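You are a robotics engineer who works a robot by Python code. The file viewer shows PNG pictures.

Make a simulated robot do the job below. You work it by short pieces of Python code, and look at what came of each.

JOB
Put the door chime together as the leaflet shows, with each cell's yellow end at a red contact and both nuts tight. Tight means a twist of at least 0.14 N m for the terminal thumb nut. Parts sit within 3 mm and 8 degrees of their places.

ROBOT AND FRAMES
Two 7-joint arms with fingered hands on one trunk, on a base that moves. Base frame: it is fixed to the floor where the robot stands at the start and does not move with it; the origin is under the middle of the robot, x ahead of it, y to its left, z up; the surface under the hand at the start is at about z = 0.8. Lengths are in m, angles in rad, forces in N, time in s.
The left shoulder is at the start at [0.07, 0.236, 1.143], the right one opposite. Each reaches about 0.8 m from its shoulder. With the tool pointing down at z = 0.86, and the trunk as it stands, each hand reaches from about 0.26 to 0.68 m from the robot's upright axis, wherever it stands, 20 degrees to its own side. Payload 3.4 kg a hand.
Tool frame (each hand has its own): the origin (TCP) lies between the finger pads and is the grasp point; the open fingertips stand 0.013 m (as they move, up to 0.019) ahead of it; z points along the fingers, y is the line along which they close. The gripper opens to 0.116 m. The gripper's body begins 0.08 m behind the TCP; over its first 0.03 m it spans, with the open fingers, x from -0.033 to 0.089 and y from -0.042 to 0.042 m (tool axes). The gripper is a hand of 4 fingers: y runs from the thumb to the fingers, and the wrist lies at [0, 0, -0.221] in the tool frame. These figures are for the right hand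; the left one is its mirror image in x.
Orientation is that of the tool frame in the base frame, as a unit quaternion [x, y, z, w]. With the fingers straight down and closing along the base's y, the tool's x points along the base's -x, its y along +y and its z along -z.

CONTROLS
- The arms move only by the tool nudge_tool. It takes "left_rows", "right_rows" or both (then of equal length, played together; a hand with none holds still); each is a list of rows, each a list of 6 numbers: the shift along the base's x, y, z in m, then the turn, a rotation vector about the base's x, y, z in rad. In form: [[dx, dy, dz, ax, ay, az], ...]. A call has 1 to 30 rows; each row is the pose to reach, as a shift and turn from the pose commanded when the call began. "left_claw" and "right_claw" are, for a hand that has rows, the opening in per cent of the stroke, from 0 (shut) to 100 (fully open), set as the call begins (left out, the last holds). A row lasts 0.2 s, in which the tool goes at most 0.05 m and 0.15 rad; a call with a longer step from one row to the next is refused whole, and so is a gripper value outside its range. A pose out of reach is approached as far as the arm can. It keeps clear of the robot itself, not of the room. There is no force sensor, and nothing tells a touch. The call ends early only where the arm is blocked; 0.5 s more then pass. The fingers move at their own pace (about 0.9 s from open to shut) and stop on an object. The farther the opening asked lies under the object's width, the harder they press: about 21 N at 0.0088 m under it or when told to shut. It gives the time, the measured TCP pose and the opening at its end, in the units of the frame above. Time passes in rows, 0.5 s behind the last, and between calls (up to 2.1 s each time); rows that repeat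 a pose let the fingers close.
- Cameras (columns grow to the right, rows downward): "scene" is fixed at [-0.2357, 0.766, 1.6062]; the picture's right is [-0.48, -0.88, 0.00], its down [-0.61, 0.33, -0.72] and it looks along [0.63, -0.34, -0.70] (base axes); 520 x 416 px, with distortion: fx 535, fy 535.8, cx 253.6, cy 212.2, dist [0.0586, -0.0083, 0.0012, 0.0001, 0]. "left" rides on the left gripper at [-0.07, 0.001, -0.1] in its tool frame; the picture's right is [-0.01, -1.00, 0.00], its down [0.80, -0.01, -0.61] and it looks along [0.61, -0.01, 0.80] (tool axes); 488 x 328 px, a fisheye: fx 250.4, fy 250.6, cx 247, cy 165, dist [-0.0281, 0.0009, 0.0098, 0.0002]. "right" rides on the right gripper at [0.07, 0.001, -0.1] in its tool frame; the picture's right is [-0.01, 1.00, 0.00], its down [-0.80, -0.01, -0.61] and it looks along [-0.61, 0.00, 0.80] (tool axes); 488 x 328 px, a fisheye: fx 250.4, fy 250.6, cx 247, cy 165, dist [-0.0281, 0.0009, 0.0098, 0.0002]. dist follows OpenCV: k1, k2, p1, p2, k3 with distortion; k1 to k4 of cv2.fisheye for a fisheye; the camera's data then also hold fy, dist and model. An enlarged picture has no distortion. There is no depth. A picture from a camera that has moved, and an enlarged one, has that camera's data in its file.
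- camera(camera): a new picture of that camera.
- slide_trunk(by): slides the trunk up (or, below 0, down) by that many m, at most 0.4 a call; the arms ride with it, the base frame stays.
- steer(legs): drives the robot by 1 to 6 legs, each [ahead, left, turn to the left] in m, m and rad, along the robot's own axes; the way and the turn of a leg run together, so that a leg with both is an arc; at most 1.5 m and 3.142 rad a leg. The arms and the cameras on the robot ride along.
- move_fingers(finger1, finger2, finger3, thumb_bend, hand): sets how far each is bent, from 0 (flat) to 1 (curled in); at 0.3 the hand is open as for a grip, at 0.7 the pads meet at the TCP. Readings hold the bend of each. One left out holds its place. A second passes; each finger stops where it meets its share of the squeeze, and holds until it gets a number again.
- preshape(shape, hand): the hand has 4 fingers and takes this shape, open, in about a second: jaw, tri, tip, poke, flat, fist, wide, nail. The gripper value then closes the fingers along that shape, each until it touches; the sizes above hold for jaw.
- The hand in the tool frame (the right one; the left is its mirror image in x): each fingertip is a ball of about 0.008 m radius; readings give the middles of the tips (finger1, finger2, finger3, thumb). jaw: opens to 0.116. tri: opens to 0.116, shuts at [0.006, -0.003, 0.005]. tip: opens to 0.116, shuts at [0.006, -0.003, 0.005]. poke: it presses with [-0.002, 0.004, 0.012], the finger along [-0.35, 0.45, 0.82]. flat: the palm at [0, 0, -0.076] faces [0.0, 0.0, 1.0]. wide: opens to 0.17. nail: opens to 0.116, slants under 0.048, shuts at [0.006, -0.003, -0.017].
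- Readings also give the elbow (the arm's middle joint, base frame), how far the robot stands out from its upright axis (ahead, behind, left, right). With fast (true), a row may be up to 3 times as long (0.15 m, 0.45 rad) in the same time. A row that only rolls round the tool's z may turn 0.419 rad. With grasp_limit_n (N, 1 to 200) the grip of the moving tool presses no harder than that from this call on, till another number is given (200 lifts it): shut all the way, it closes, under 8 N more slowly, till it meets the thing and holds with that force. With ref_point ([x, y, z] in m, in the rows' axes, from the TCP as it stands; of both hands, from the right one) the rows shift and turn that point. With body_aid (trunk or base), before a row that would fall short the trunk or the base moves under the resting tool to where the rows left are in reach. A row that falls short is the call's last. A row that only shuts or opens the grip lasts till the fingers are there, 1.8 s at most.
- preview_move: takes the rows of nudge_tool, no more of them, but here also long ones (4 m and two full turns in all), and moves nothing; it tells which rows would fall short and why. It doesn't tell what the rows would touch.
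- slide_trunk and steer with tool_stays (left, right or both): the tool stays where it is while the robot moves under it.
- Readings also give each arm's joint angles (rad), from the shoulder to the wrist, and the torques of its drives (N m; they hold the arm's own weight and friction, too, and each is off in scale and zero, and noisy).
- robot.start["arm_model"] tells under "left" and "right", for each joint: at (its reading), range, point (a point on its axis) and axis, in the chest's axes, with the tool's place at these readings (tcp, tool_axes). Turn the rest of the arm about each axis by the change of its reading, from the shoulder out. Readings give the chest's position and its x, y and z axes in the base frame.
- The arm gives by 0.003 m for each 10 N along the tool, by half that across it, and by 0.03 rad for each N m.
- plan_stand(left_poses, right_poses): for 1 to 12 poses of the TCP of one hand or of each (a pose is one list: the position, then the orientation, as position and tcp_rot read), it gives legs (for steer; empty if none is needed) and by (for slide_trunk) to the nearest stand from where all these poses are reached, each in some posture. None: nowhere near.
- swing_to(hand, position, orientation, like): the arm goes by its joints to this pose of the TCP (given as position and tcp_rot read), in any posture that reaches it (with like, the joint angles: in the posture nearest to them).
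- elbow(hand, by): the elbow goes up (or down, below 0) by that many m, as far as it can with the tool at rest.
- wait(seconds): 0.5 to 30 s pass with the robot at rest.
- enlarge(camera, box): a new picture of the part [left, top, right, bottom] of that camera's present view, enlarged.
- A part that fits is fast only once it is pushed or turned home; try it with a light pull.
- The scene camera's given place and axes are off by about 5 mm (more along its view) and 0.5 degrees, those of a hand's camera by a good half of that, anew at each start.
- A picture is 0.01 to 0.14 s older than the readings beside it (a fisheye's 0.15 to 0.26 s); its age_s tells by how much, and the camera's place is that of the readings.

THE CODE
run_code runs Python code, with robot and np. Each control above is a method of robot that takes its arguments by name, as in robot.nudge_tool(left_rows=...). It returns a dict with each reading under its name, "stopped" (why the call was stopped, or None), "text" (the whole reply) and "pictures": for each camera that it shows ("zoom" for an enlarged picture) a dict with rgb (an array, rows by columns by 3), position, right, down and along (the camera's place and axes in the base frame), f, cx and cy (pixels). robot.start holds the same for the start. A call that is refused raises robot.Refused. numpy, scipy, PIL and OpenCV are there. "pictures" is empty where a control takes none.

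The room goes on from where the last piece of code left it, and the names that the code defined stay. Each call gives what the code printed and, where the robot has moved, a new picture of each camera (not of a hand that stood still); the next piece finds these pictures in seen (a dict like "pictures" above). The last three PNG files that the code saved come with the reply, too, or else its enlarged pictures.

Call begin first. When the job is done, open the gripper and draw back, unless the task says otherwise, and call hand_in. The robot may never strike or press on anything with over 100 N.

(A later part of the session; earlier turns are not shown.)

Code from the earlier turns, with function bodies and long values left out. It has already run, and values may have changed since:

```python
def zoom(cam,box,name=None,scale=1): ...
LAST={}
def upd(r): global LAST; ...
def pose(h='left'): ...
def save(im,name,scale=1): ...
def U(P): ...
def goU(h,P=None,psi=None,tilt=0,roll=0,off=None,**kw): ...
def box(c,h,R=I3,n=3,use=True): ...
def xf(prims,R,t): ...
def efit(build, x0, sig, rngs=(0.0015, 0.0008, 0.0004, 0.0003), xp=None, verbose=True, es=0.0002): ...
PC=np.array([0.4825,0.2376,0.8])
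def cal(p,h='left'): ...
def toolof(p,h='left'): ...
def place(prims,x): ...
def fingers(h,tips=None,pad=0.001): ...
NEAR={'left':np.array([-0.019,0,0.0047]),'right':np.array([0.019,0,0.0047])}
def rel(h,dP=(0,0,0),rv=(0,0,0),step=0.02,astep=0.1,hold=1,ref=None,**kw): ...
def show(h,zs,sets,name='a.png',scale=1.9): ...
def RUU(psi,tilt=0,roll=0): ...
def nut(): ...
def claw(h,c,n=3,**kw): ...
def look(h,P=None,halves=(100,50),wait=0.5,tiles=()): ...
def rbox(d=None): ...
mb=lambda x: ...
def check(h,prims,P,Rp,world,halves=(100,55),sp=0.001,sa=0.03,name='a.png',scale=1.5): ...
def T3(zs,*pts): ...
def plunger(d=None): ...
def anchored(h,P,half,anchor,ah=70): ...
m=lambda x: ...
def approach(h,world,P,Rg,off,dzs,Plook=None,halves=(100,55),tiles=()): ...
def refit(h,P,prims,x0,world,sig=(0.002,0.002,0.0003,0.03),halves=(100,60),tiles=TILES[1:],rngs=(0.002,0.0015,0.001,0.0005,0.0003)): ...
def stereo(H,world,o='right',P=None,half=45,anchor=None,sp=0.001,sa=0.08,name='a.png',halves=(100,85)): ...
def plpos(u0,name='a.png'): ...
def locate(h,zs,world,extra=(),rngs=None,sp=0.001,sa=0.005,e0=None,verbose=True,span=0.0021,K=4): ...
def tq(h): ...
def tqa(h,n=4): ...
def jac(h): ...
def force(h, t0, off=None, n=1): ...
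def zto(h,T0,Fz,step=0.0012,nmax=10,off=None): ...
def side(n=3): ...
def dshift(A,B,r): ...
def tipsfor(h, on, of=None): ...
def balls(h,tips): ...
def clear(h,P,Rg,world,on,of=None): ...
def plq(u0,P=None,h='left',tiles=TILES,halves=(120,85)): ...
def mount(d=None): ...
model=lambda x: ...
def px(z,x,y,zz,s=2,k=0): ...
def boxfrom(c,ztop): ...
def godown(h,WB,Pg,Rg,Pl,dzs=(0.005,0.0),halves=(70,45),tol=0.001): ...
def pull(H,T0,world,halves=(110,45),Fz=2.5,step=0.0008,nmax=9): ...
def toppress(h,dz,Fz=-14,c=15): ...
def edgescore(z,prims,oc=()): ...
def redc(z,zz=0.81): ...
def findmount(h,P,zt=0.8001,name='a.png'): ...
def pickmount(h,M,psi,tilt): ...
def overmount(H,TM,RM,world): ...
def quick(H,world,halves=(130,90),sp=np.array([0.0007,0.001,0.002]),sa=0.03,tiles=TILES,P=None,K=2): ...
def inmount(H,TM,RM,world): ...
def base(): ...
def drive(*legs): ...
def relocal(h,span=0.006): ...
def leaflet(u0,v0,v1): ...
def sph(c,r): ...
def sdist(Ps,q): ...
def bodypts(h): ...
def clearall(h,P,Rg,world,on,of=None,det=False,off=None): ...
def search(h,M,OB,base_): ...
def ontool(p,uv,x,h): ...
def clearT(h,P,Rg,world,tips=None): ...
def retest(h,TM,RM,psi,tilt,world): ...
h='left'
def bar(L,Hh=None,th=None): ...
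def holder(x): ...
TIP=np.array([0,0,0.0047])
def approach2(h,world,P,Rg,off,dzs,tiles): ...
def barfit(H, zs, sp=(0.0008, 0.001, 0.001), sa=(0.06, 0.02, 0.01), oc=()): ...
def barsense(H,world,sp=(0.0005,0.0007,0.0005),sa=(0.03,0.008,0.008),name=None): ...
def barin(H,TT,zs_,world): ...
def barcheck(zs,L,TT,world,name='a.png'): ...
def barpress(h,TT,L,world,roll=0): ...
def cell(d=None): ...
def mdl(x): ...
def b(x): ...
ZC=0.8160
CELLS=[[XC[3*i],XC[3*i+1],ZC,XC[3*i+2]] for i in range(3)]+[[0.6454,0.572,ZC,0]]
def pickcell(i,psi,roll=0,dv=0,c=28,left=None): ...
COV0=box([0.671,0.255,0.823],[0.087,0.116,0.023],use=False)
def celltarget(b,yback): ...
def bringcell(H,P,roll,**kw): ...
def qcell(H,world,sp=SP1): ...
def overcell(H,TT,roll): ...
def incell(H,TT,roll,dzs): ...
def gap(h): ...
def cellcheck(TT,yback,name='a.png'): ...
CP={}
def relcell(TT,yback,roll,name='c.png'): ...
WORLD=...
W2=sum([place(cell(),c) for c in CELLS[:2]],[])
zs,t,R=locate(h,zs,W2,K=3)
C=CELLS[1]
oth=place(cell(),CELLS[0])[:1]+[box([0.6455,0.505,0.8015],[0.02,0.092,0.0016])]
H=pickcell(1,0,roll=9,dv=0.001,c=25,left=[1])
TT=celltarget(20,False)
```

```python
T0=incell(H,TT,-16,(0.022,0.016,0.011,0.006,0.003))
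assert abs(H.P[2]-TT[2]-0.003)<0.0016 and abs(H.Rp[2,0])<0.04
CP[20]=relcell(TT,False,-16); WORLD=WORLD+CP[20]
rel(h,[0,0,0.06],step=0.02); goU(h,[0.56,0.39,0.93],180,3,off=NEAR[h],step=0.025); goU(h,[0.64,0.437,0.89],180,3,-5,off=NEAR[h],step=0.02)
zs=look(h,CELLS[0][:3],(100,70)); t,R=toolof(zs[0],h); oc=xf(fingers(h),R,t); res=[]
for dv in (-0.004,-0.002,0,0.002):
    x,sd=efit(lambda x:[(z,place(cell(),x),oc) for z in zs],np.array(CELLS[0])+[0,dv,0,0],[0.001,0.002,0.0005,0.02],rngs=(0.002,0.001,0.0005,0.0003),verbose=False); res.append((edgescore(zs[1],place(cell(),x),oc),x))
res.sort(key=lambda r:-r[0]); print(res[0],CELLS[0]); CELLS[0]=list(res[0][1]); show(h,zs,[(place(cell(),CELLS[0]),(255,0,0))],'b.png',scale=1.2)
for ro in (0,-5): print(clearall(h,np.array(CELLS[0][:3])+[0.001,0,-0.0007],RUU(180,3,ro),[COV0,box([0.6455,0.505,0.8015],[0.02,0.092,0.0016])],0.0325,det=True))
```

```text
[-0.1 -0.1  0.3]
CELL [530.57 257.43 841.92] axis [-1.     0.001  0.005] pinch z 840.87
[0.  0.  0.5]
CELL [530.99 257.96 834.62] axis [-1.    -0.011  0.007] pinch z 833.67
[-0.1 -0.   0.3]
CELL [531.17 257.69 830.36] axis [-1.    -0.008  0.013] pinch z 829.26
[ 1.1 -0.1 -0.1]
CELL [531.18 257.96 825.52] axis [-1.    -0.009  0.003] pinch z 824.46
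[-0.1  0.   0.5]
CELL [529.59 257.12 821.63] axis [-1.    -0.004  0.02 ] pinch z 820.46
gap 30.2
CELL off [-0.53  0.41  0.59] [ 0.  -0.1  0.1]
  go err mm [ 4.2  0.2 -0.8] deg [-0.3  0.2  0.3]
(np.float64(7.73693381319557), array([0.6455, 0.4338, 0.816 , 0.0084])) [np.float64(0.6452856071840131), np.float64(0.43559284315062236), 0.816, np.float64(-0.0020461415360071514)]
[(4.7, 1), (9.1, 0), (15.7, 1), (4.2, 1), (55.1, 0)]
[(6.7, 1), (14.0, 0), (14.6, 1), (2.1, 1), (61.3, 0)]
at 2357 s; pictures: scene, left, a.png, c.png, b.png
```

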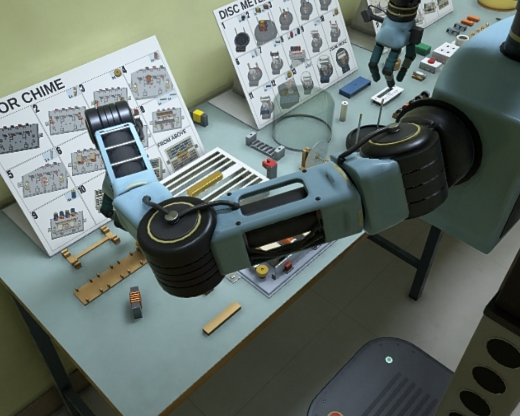

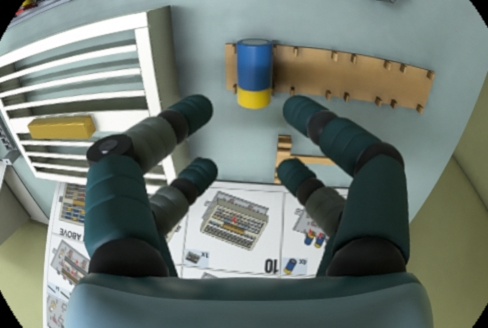

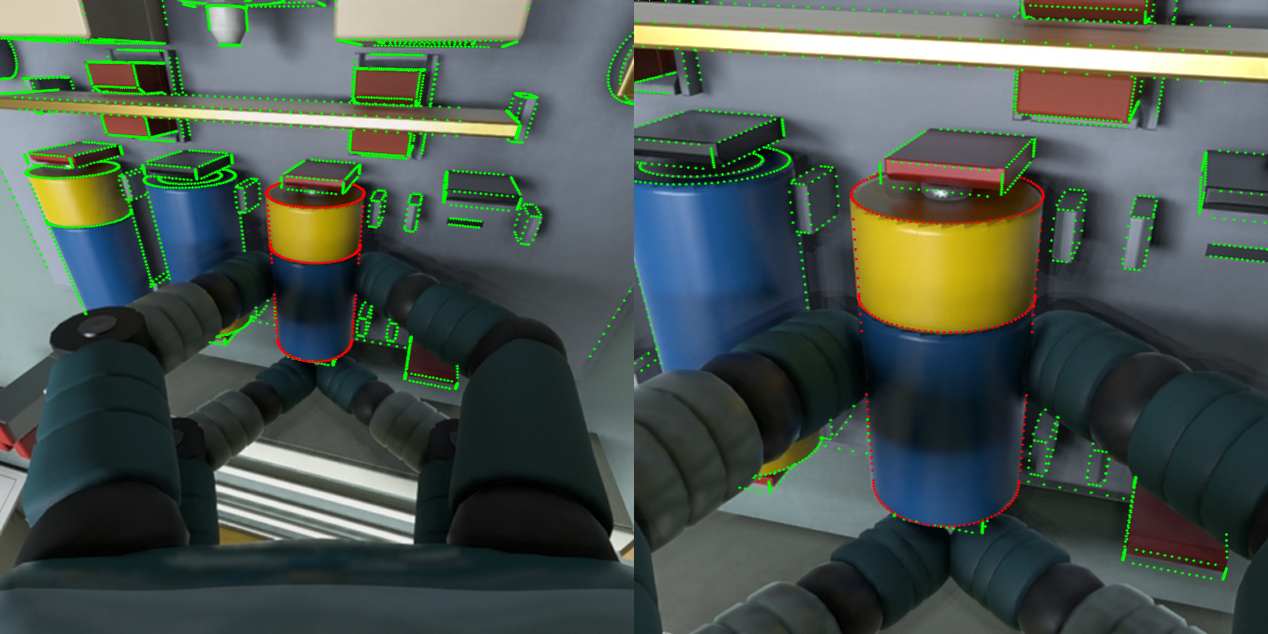

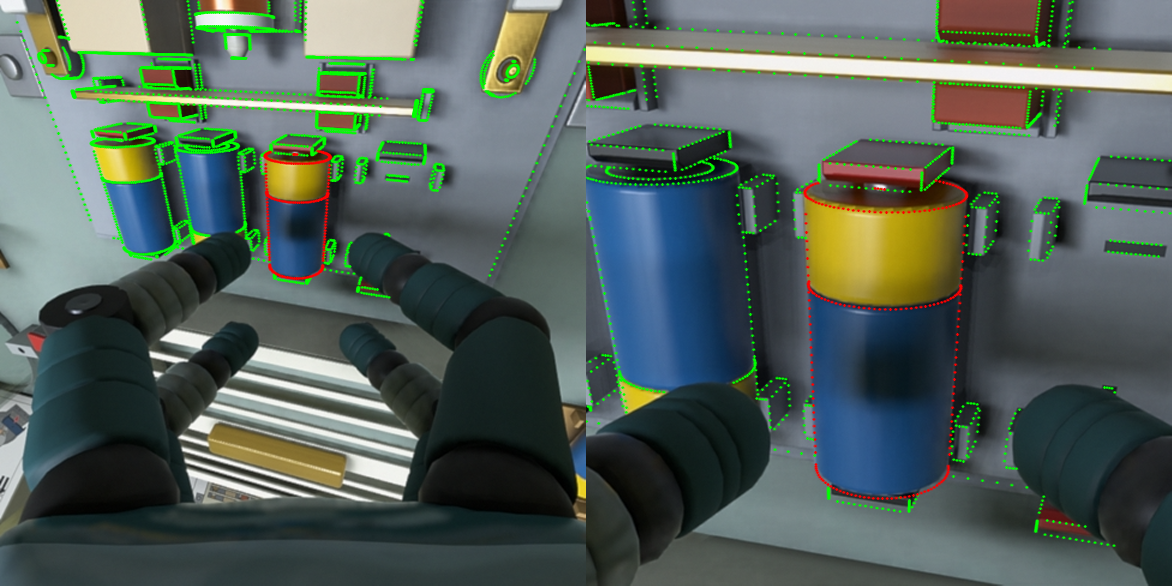

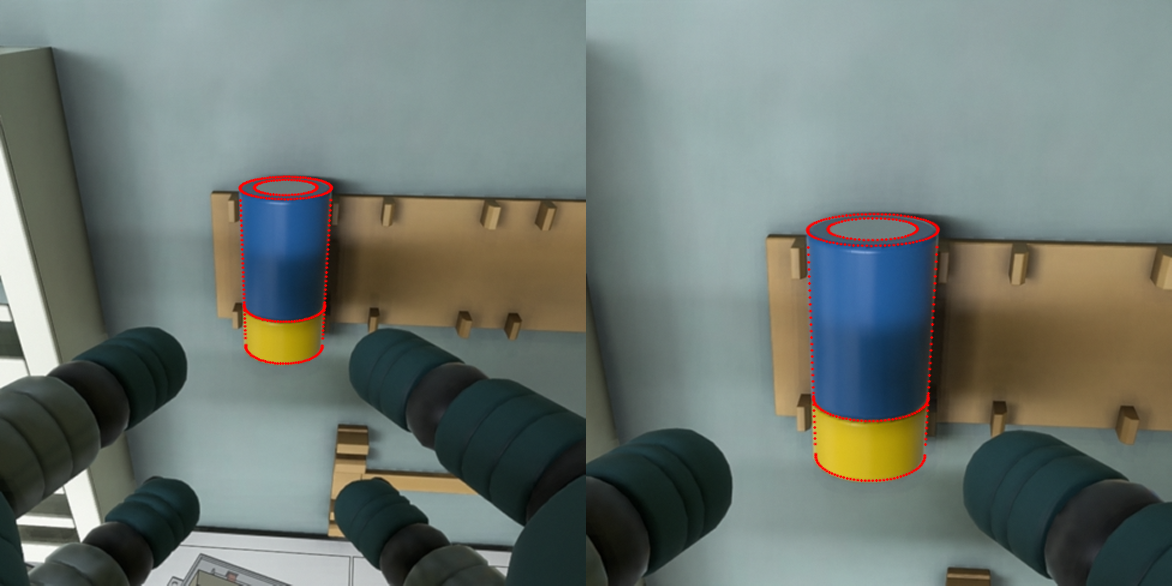

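```python
H=pickcell(0,180,roll=-3,dv=0,c=28,left=[0])
TT=celltarget(60,True); overcell(H,TT,-16)
```

```text
[(5.9, 0), (12.3, 1), (14.8, 0), (3.0, 0), (58.6, 1)]
w 0.0317 [0.59, 0.59, 0.59, 0.59] [[-19.5, 23.9, 4.6], [19.4, 23.7, 3.7], [19.0, -23.7, 5.0], [-18.2, -24.2, 5.0]]
  cam shift mm [ 1.1 -0.9 -0.2] deg [-0.07 -0.12 -0.02] sd [0.2  0.29 0.22] score/pt 7.73 n 160
  move mm [  1.3   -0.15 -18.59] deg [ 0.07 -0.31  0.05]
  move mm [ -0.25   0.19 -11.63] deg [-0.46 -0.05  0.1 ]
  move mm [ -0.17   0.63 -11.28] deg [-0.    0.25  0.13]
  move mm [ 0.43 -0.14 -7.64] deg [ 0.34 -0.21 -0.44]
AT [-0.02 -0.22 -0.17] [-0.1 -0.1 -0.1]
expect [-19.9345  -0.1733   3.7707]
w 0.0178 [0.62, 0.71, 0.72, 0.64] [[-18.7, 19.2, 5.1], [18.7, 7.2, 0.6], [19.5, -5.2, -0.3], [-19.1, -17.4, 4.4]]
w 0.018 [0.62, 0.71, 0.72, 0.63] [[-18.7, 19.2, 5.1], [18.7, 7.2, 0.6], [19.5, -5.2, -0.3], [-18.9, -17.2, 4.2]]
  in hand mm [-20.02   1.25   3.56] slid [-0.06  0.71 -0.22] turned deg [ 0.   0.9 -0. ] sd [2.9 0.2 0.2]
rpy [ 0.1482 -0.8752  0.6887]
[1.007, 1.262, -1.171, 2.15, -1.639, 1.304, 2.403]
  move mm [ -0.16   0.91 -46.35] deg [-0.24  0.55  0.21]
CELL [526.42 298.81 864.33] axis [ 1.    -0.006  0.008] pinch z 862.9
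  move mm [  3.08  -1.21 -18.13] deg [0.21 0.46 0.32]
CELL [529.91 297.25 847.11] axis [1.    0.003 0.003] pinch z 845.72
at 2377 s; pictures: scene, left, b.png, a.png
```

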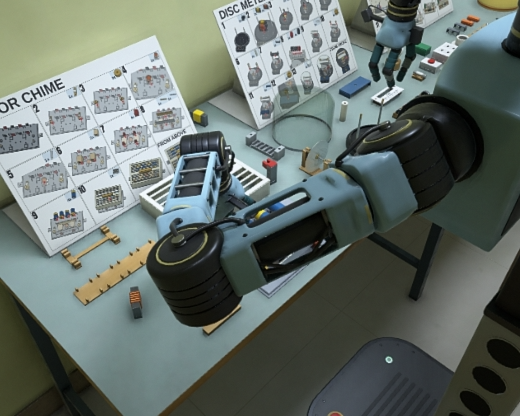

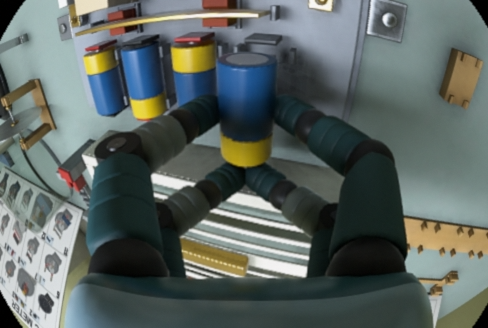

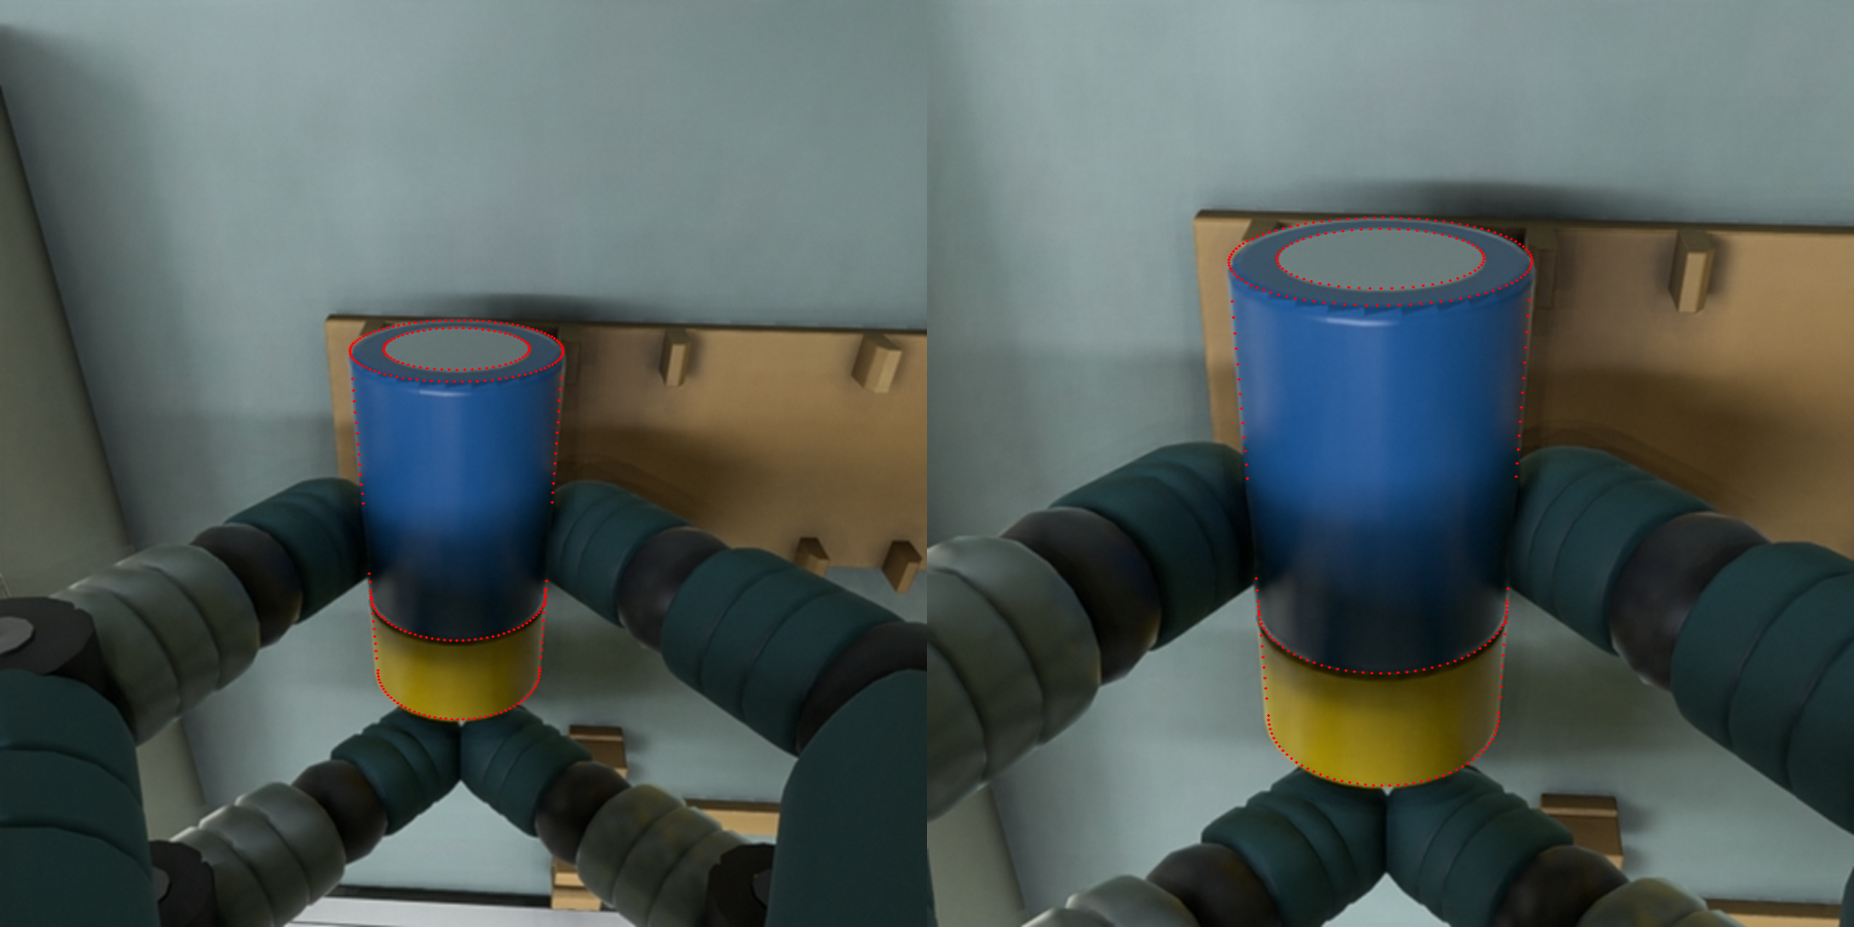

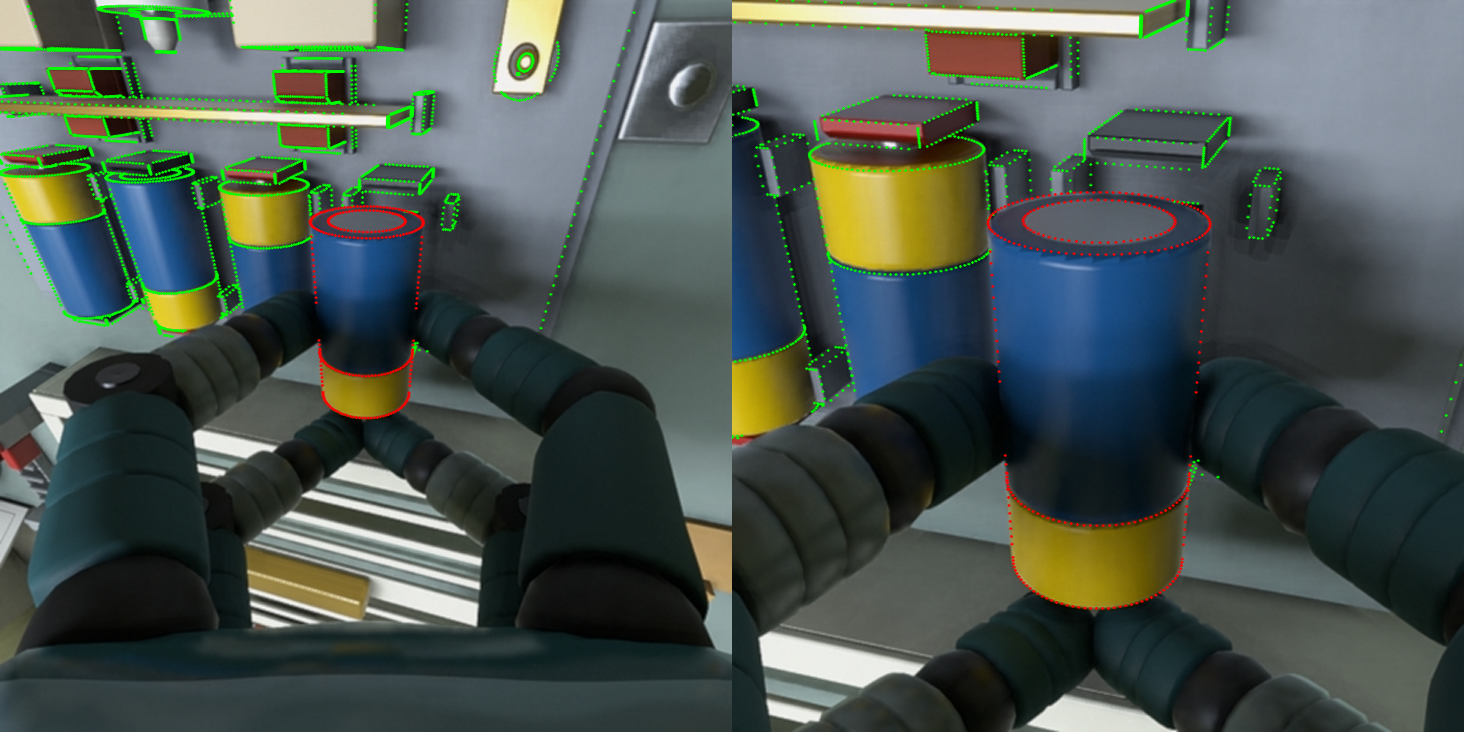

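```python
T0=incell(H,TT,-16,(0.022,0.016,0.011,0.006,0.003))
assert abs(H.P[2]-TT[2]-0.003)<0.0016 and abs(H.Rp[2,0])<0.04
CP[60]=relcell(TT,True,-16); WORLD=WORLD+CP[60]
rel(h,[0,0,0.06],step=0.02); claw(h,100,1); goU(h,[0.50,0.26,0.95],90,0,step=0.025); goU(h,[0.455,0.2376,0.93],0,28,off=NEAR[h],step=0.02)
zs=look(h,PC+[0,0,0.015],(),tiles=[[60,0,428,240]]); save(zs[0]['rgb'],'b.png',3.6)
zoom('scene',[10,110,215,255],'a.png',2.2);
```

```text
[ 0.  -0.  -0.2]
CELL [529.92 296.66 841.02] axis [ 1.    -0.005 -0.008] pinch z 839.55
[-0.   0.   0.1]
CELL [530.27 298.25 834.63] axis [ 1.     0.001 -0.004] pinch z 833.32
[ 0.   0.1 -0.1]
CELL [529.9  297.65 831.04] axis [ 1.    -0.002 -0.016] pinch z 829.74
[-0.2 -0.1 -0.2]
CELL [529.09 297.8  825.35] axis [ 1.    -0.002 -0.014] pinch z 824.25
[ 1.6 -0.4 -2.3]
CELL [529.64 296.87 821.81] axis [1.    0.005 0.007] pinch z 820.66
gap 30.0
CELL off [0.01 0.23 0.05] [-0. -0.  0.]
  go err mm [-0.1  3.3  1.3] deg [ 0.  -0.2 -0. ]
at 2408 s; pictures: scene, left, c.png, b.png, a.png
```

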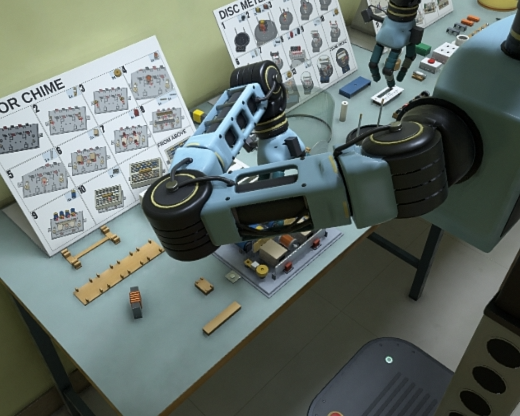

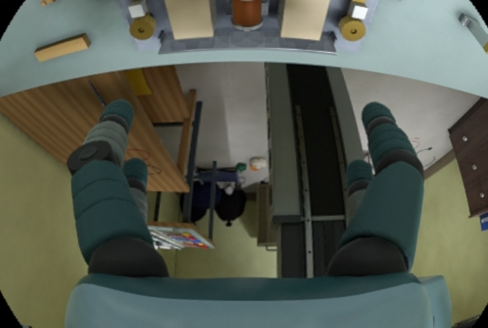

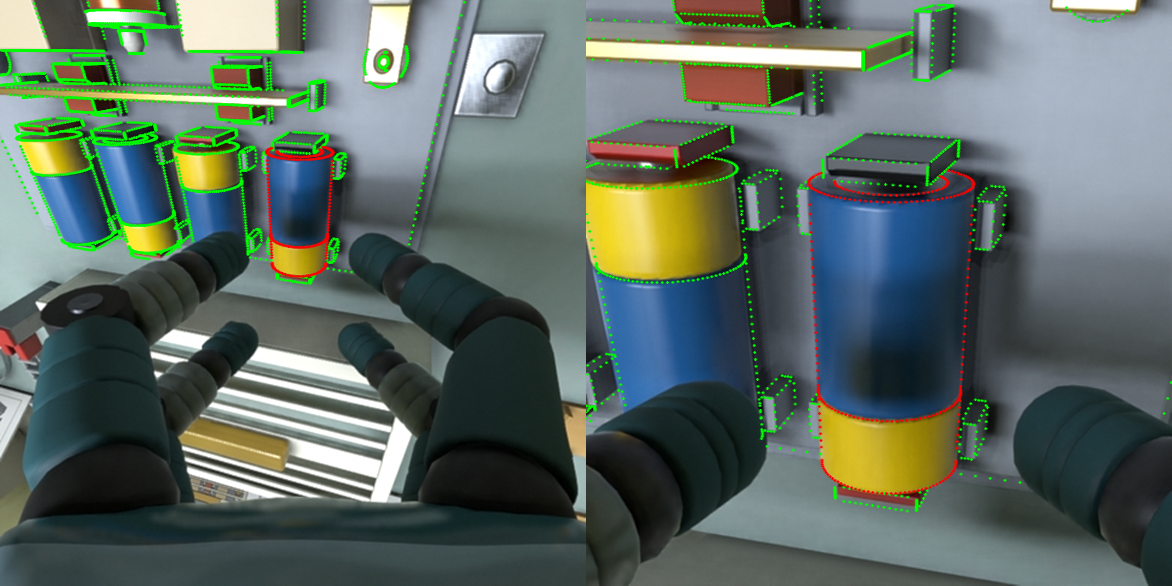

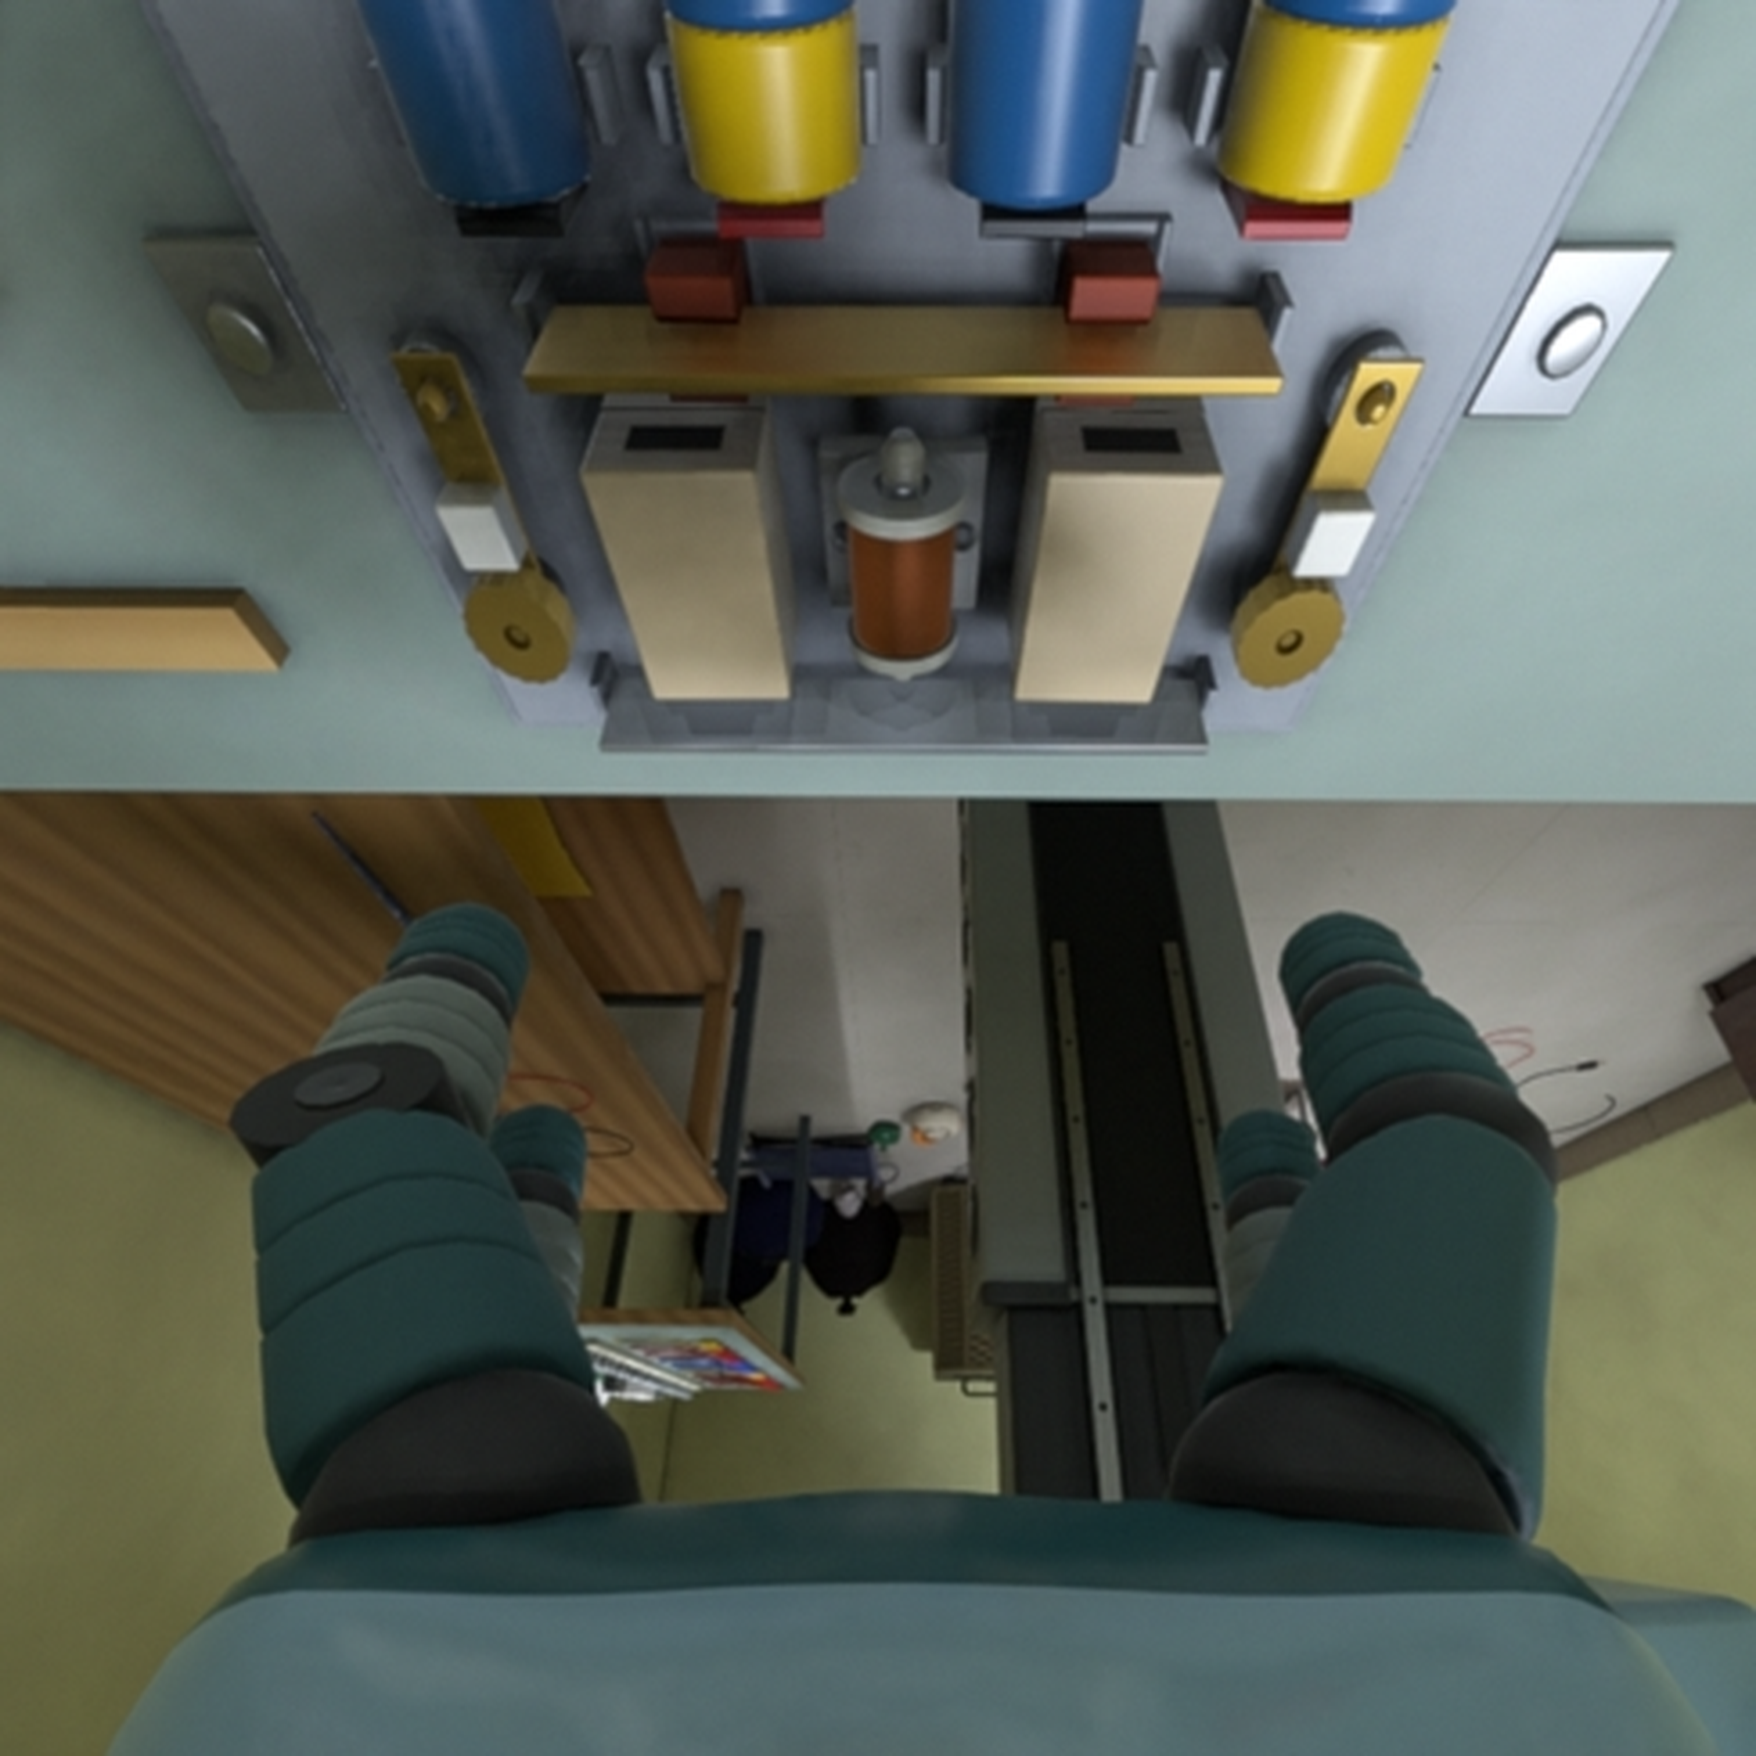

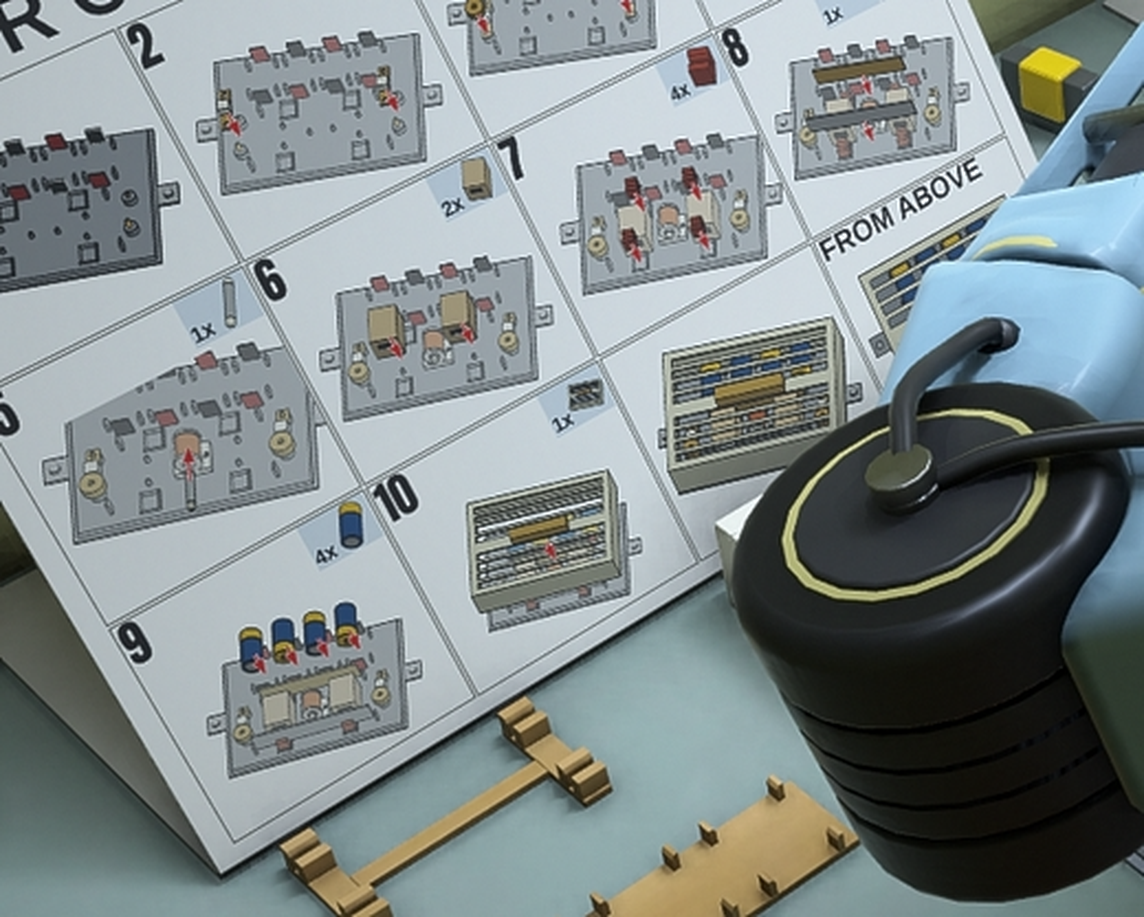

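```python
p=robot.camera(camera='scene')['pictures']['scene']; save(p['rgb'],'s.png',2)
p=robot.camera(camera='left')['pictures']['left']; save(p['rgb'],'l.png',2)
```

```text
at 2408 s; pictures: s.png, l.png
```

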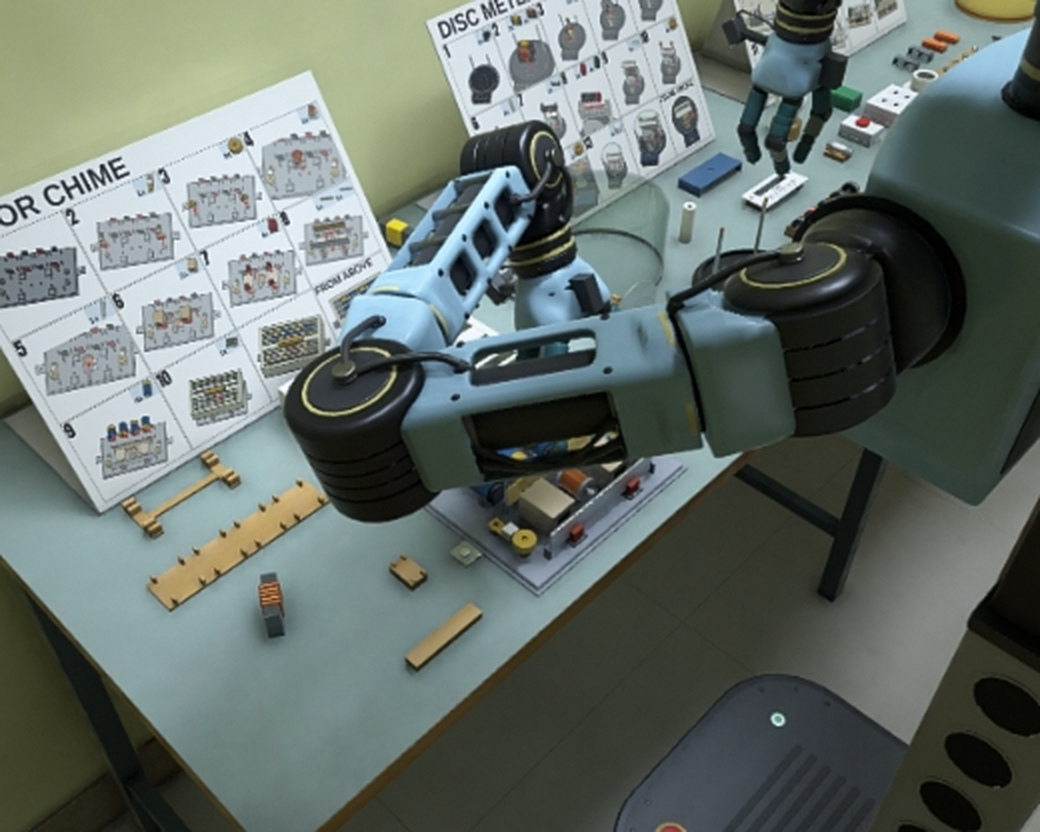

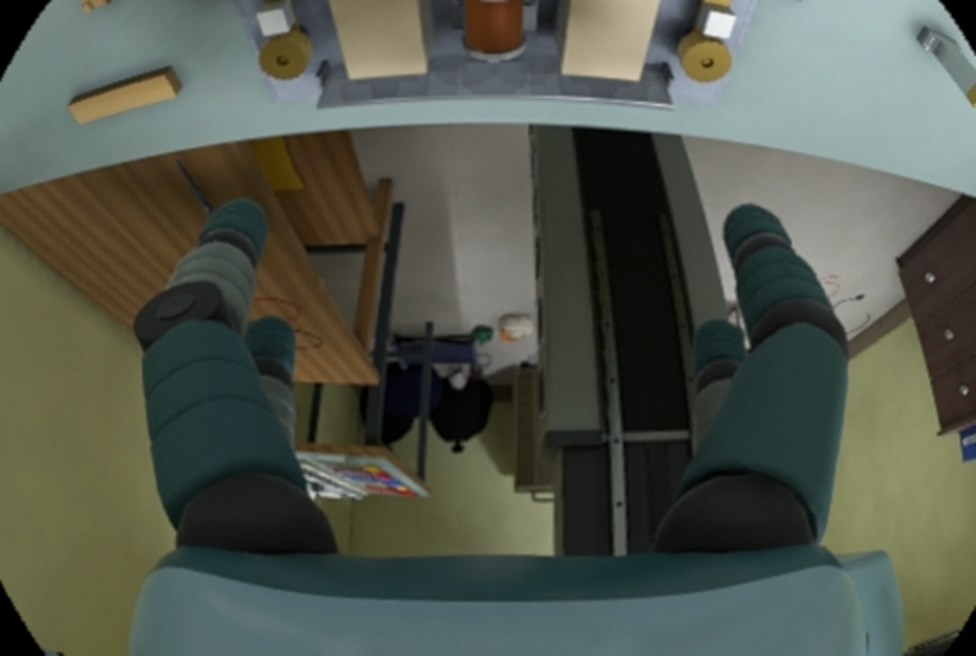

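```python
h='left'
goU(h,[0.50,0.25,0.98],0,0,off=TIP)
goU(h,[0.58,0.26,0.98],90,0,off=TIP)
goU(h,[0.66,0.27,0.97],90,0,off=TIP)
print(U(pose(h)[0]),LAST['left_joint angles'] if 'left_joint angles' in LAST else LAST.keys())
upd(robot.wait(seconds=0.5))
CV=[cal(zoom(h,[60,0,430,250]),h)]
save(CV[0]['rgb'],'a.png',2)
```

```text
[0.6585 0.2706 0.9755] [1.349, 0.73, -1.246, 1.625, -1.726, 1.749, 0.853]
at 2415 s; pictures: scene, left, a.png
```

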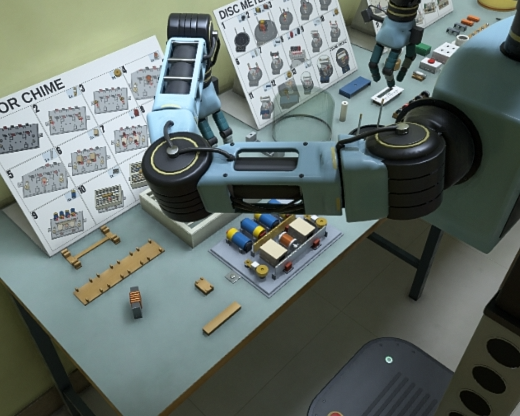

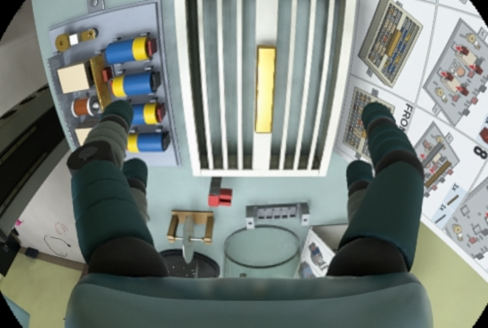

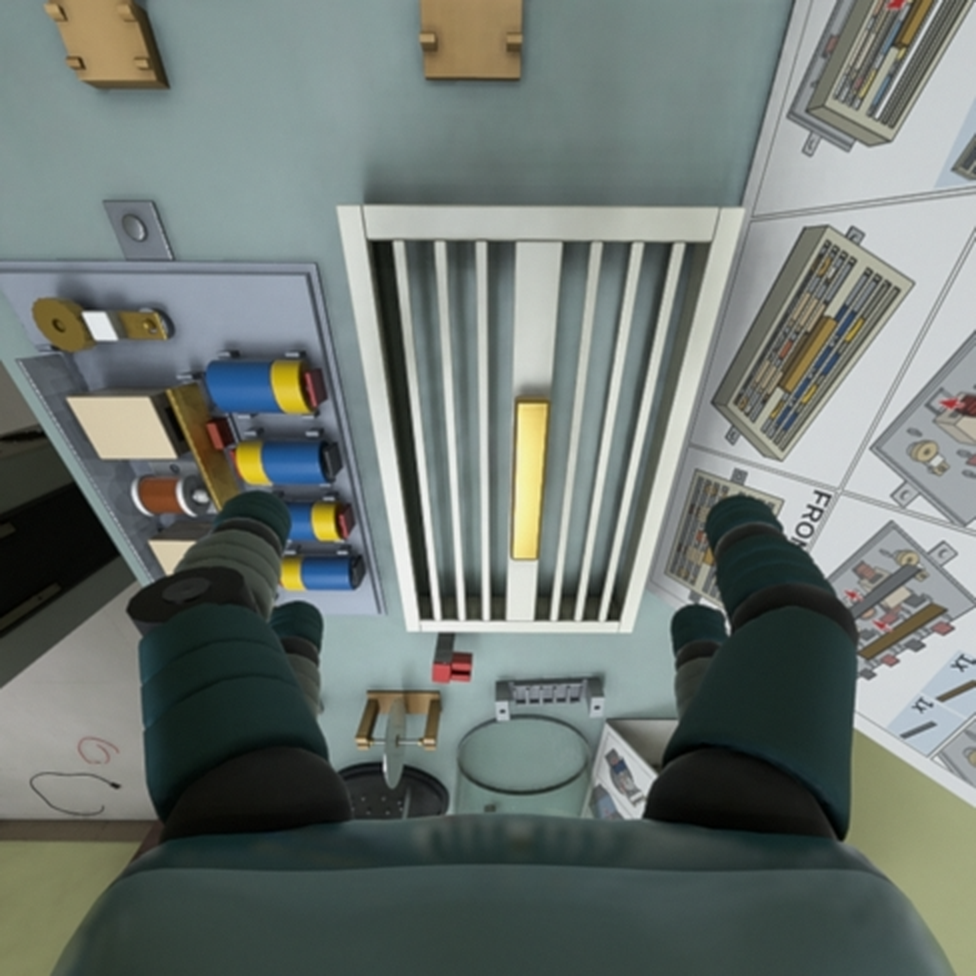

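```python
CV.append(cal(zoom(h,[190,20,340,170]),h))
goU(h,[0.58,0.30,0.97],135,0,off=TIP)
upd(robot.wait(seconds=0.5))
CV.append(cal(zoom(h,[130,0,400,220]),h))
goU(h,[0.55,0.25,0.95],180,0,off=TIP)
upd(robot.wait(seconds=0.5))
CV.append(cal(zoom(h,[100,0,400,240]),h))
CV.append(cal(zoom(h,[180,70,320,210]),h))
save(CV[2]['rgb'],'a.png',2);save(CV[3]['rgb'],'b.png',2);save(CV[4]['rgb'],'c.png',2)
print(LAST['left_joint angles'])
```

```text
[1.187, 0.892, -1.196, 2.107, -1.735, 1.749, 2.723]
at 2420 s; pictures: scene, left, a.png, b.png, c.png
```

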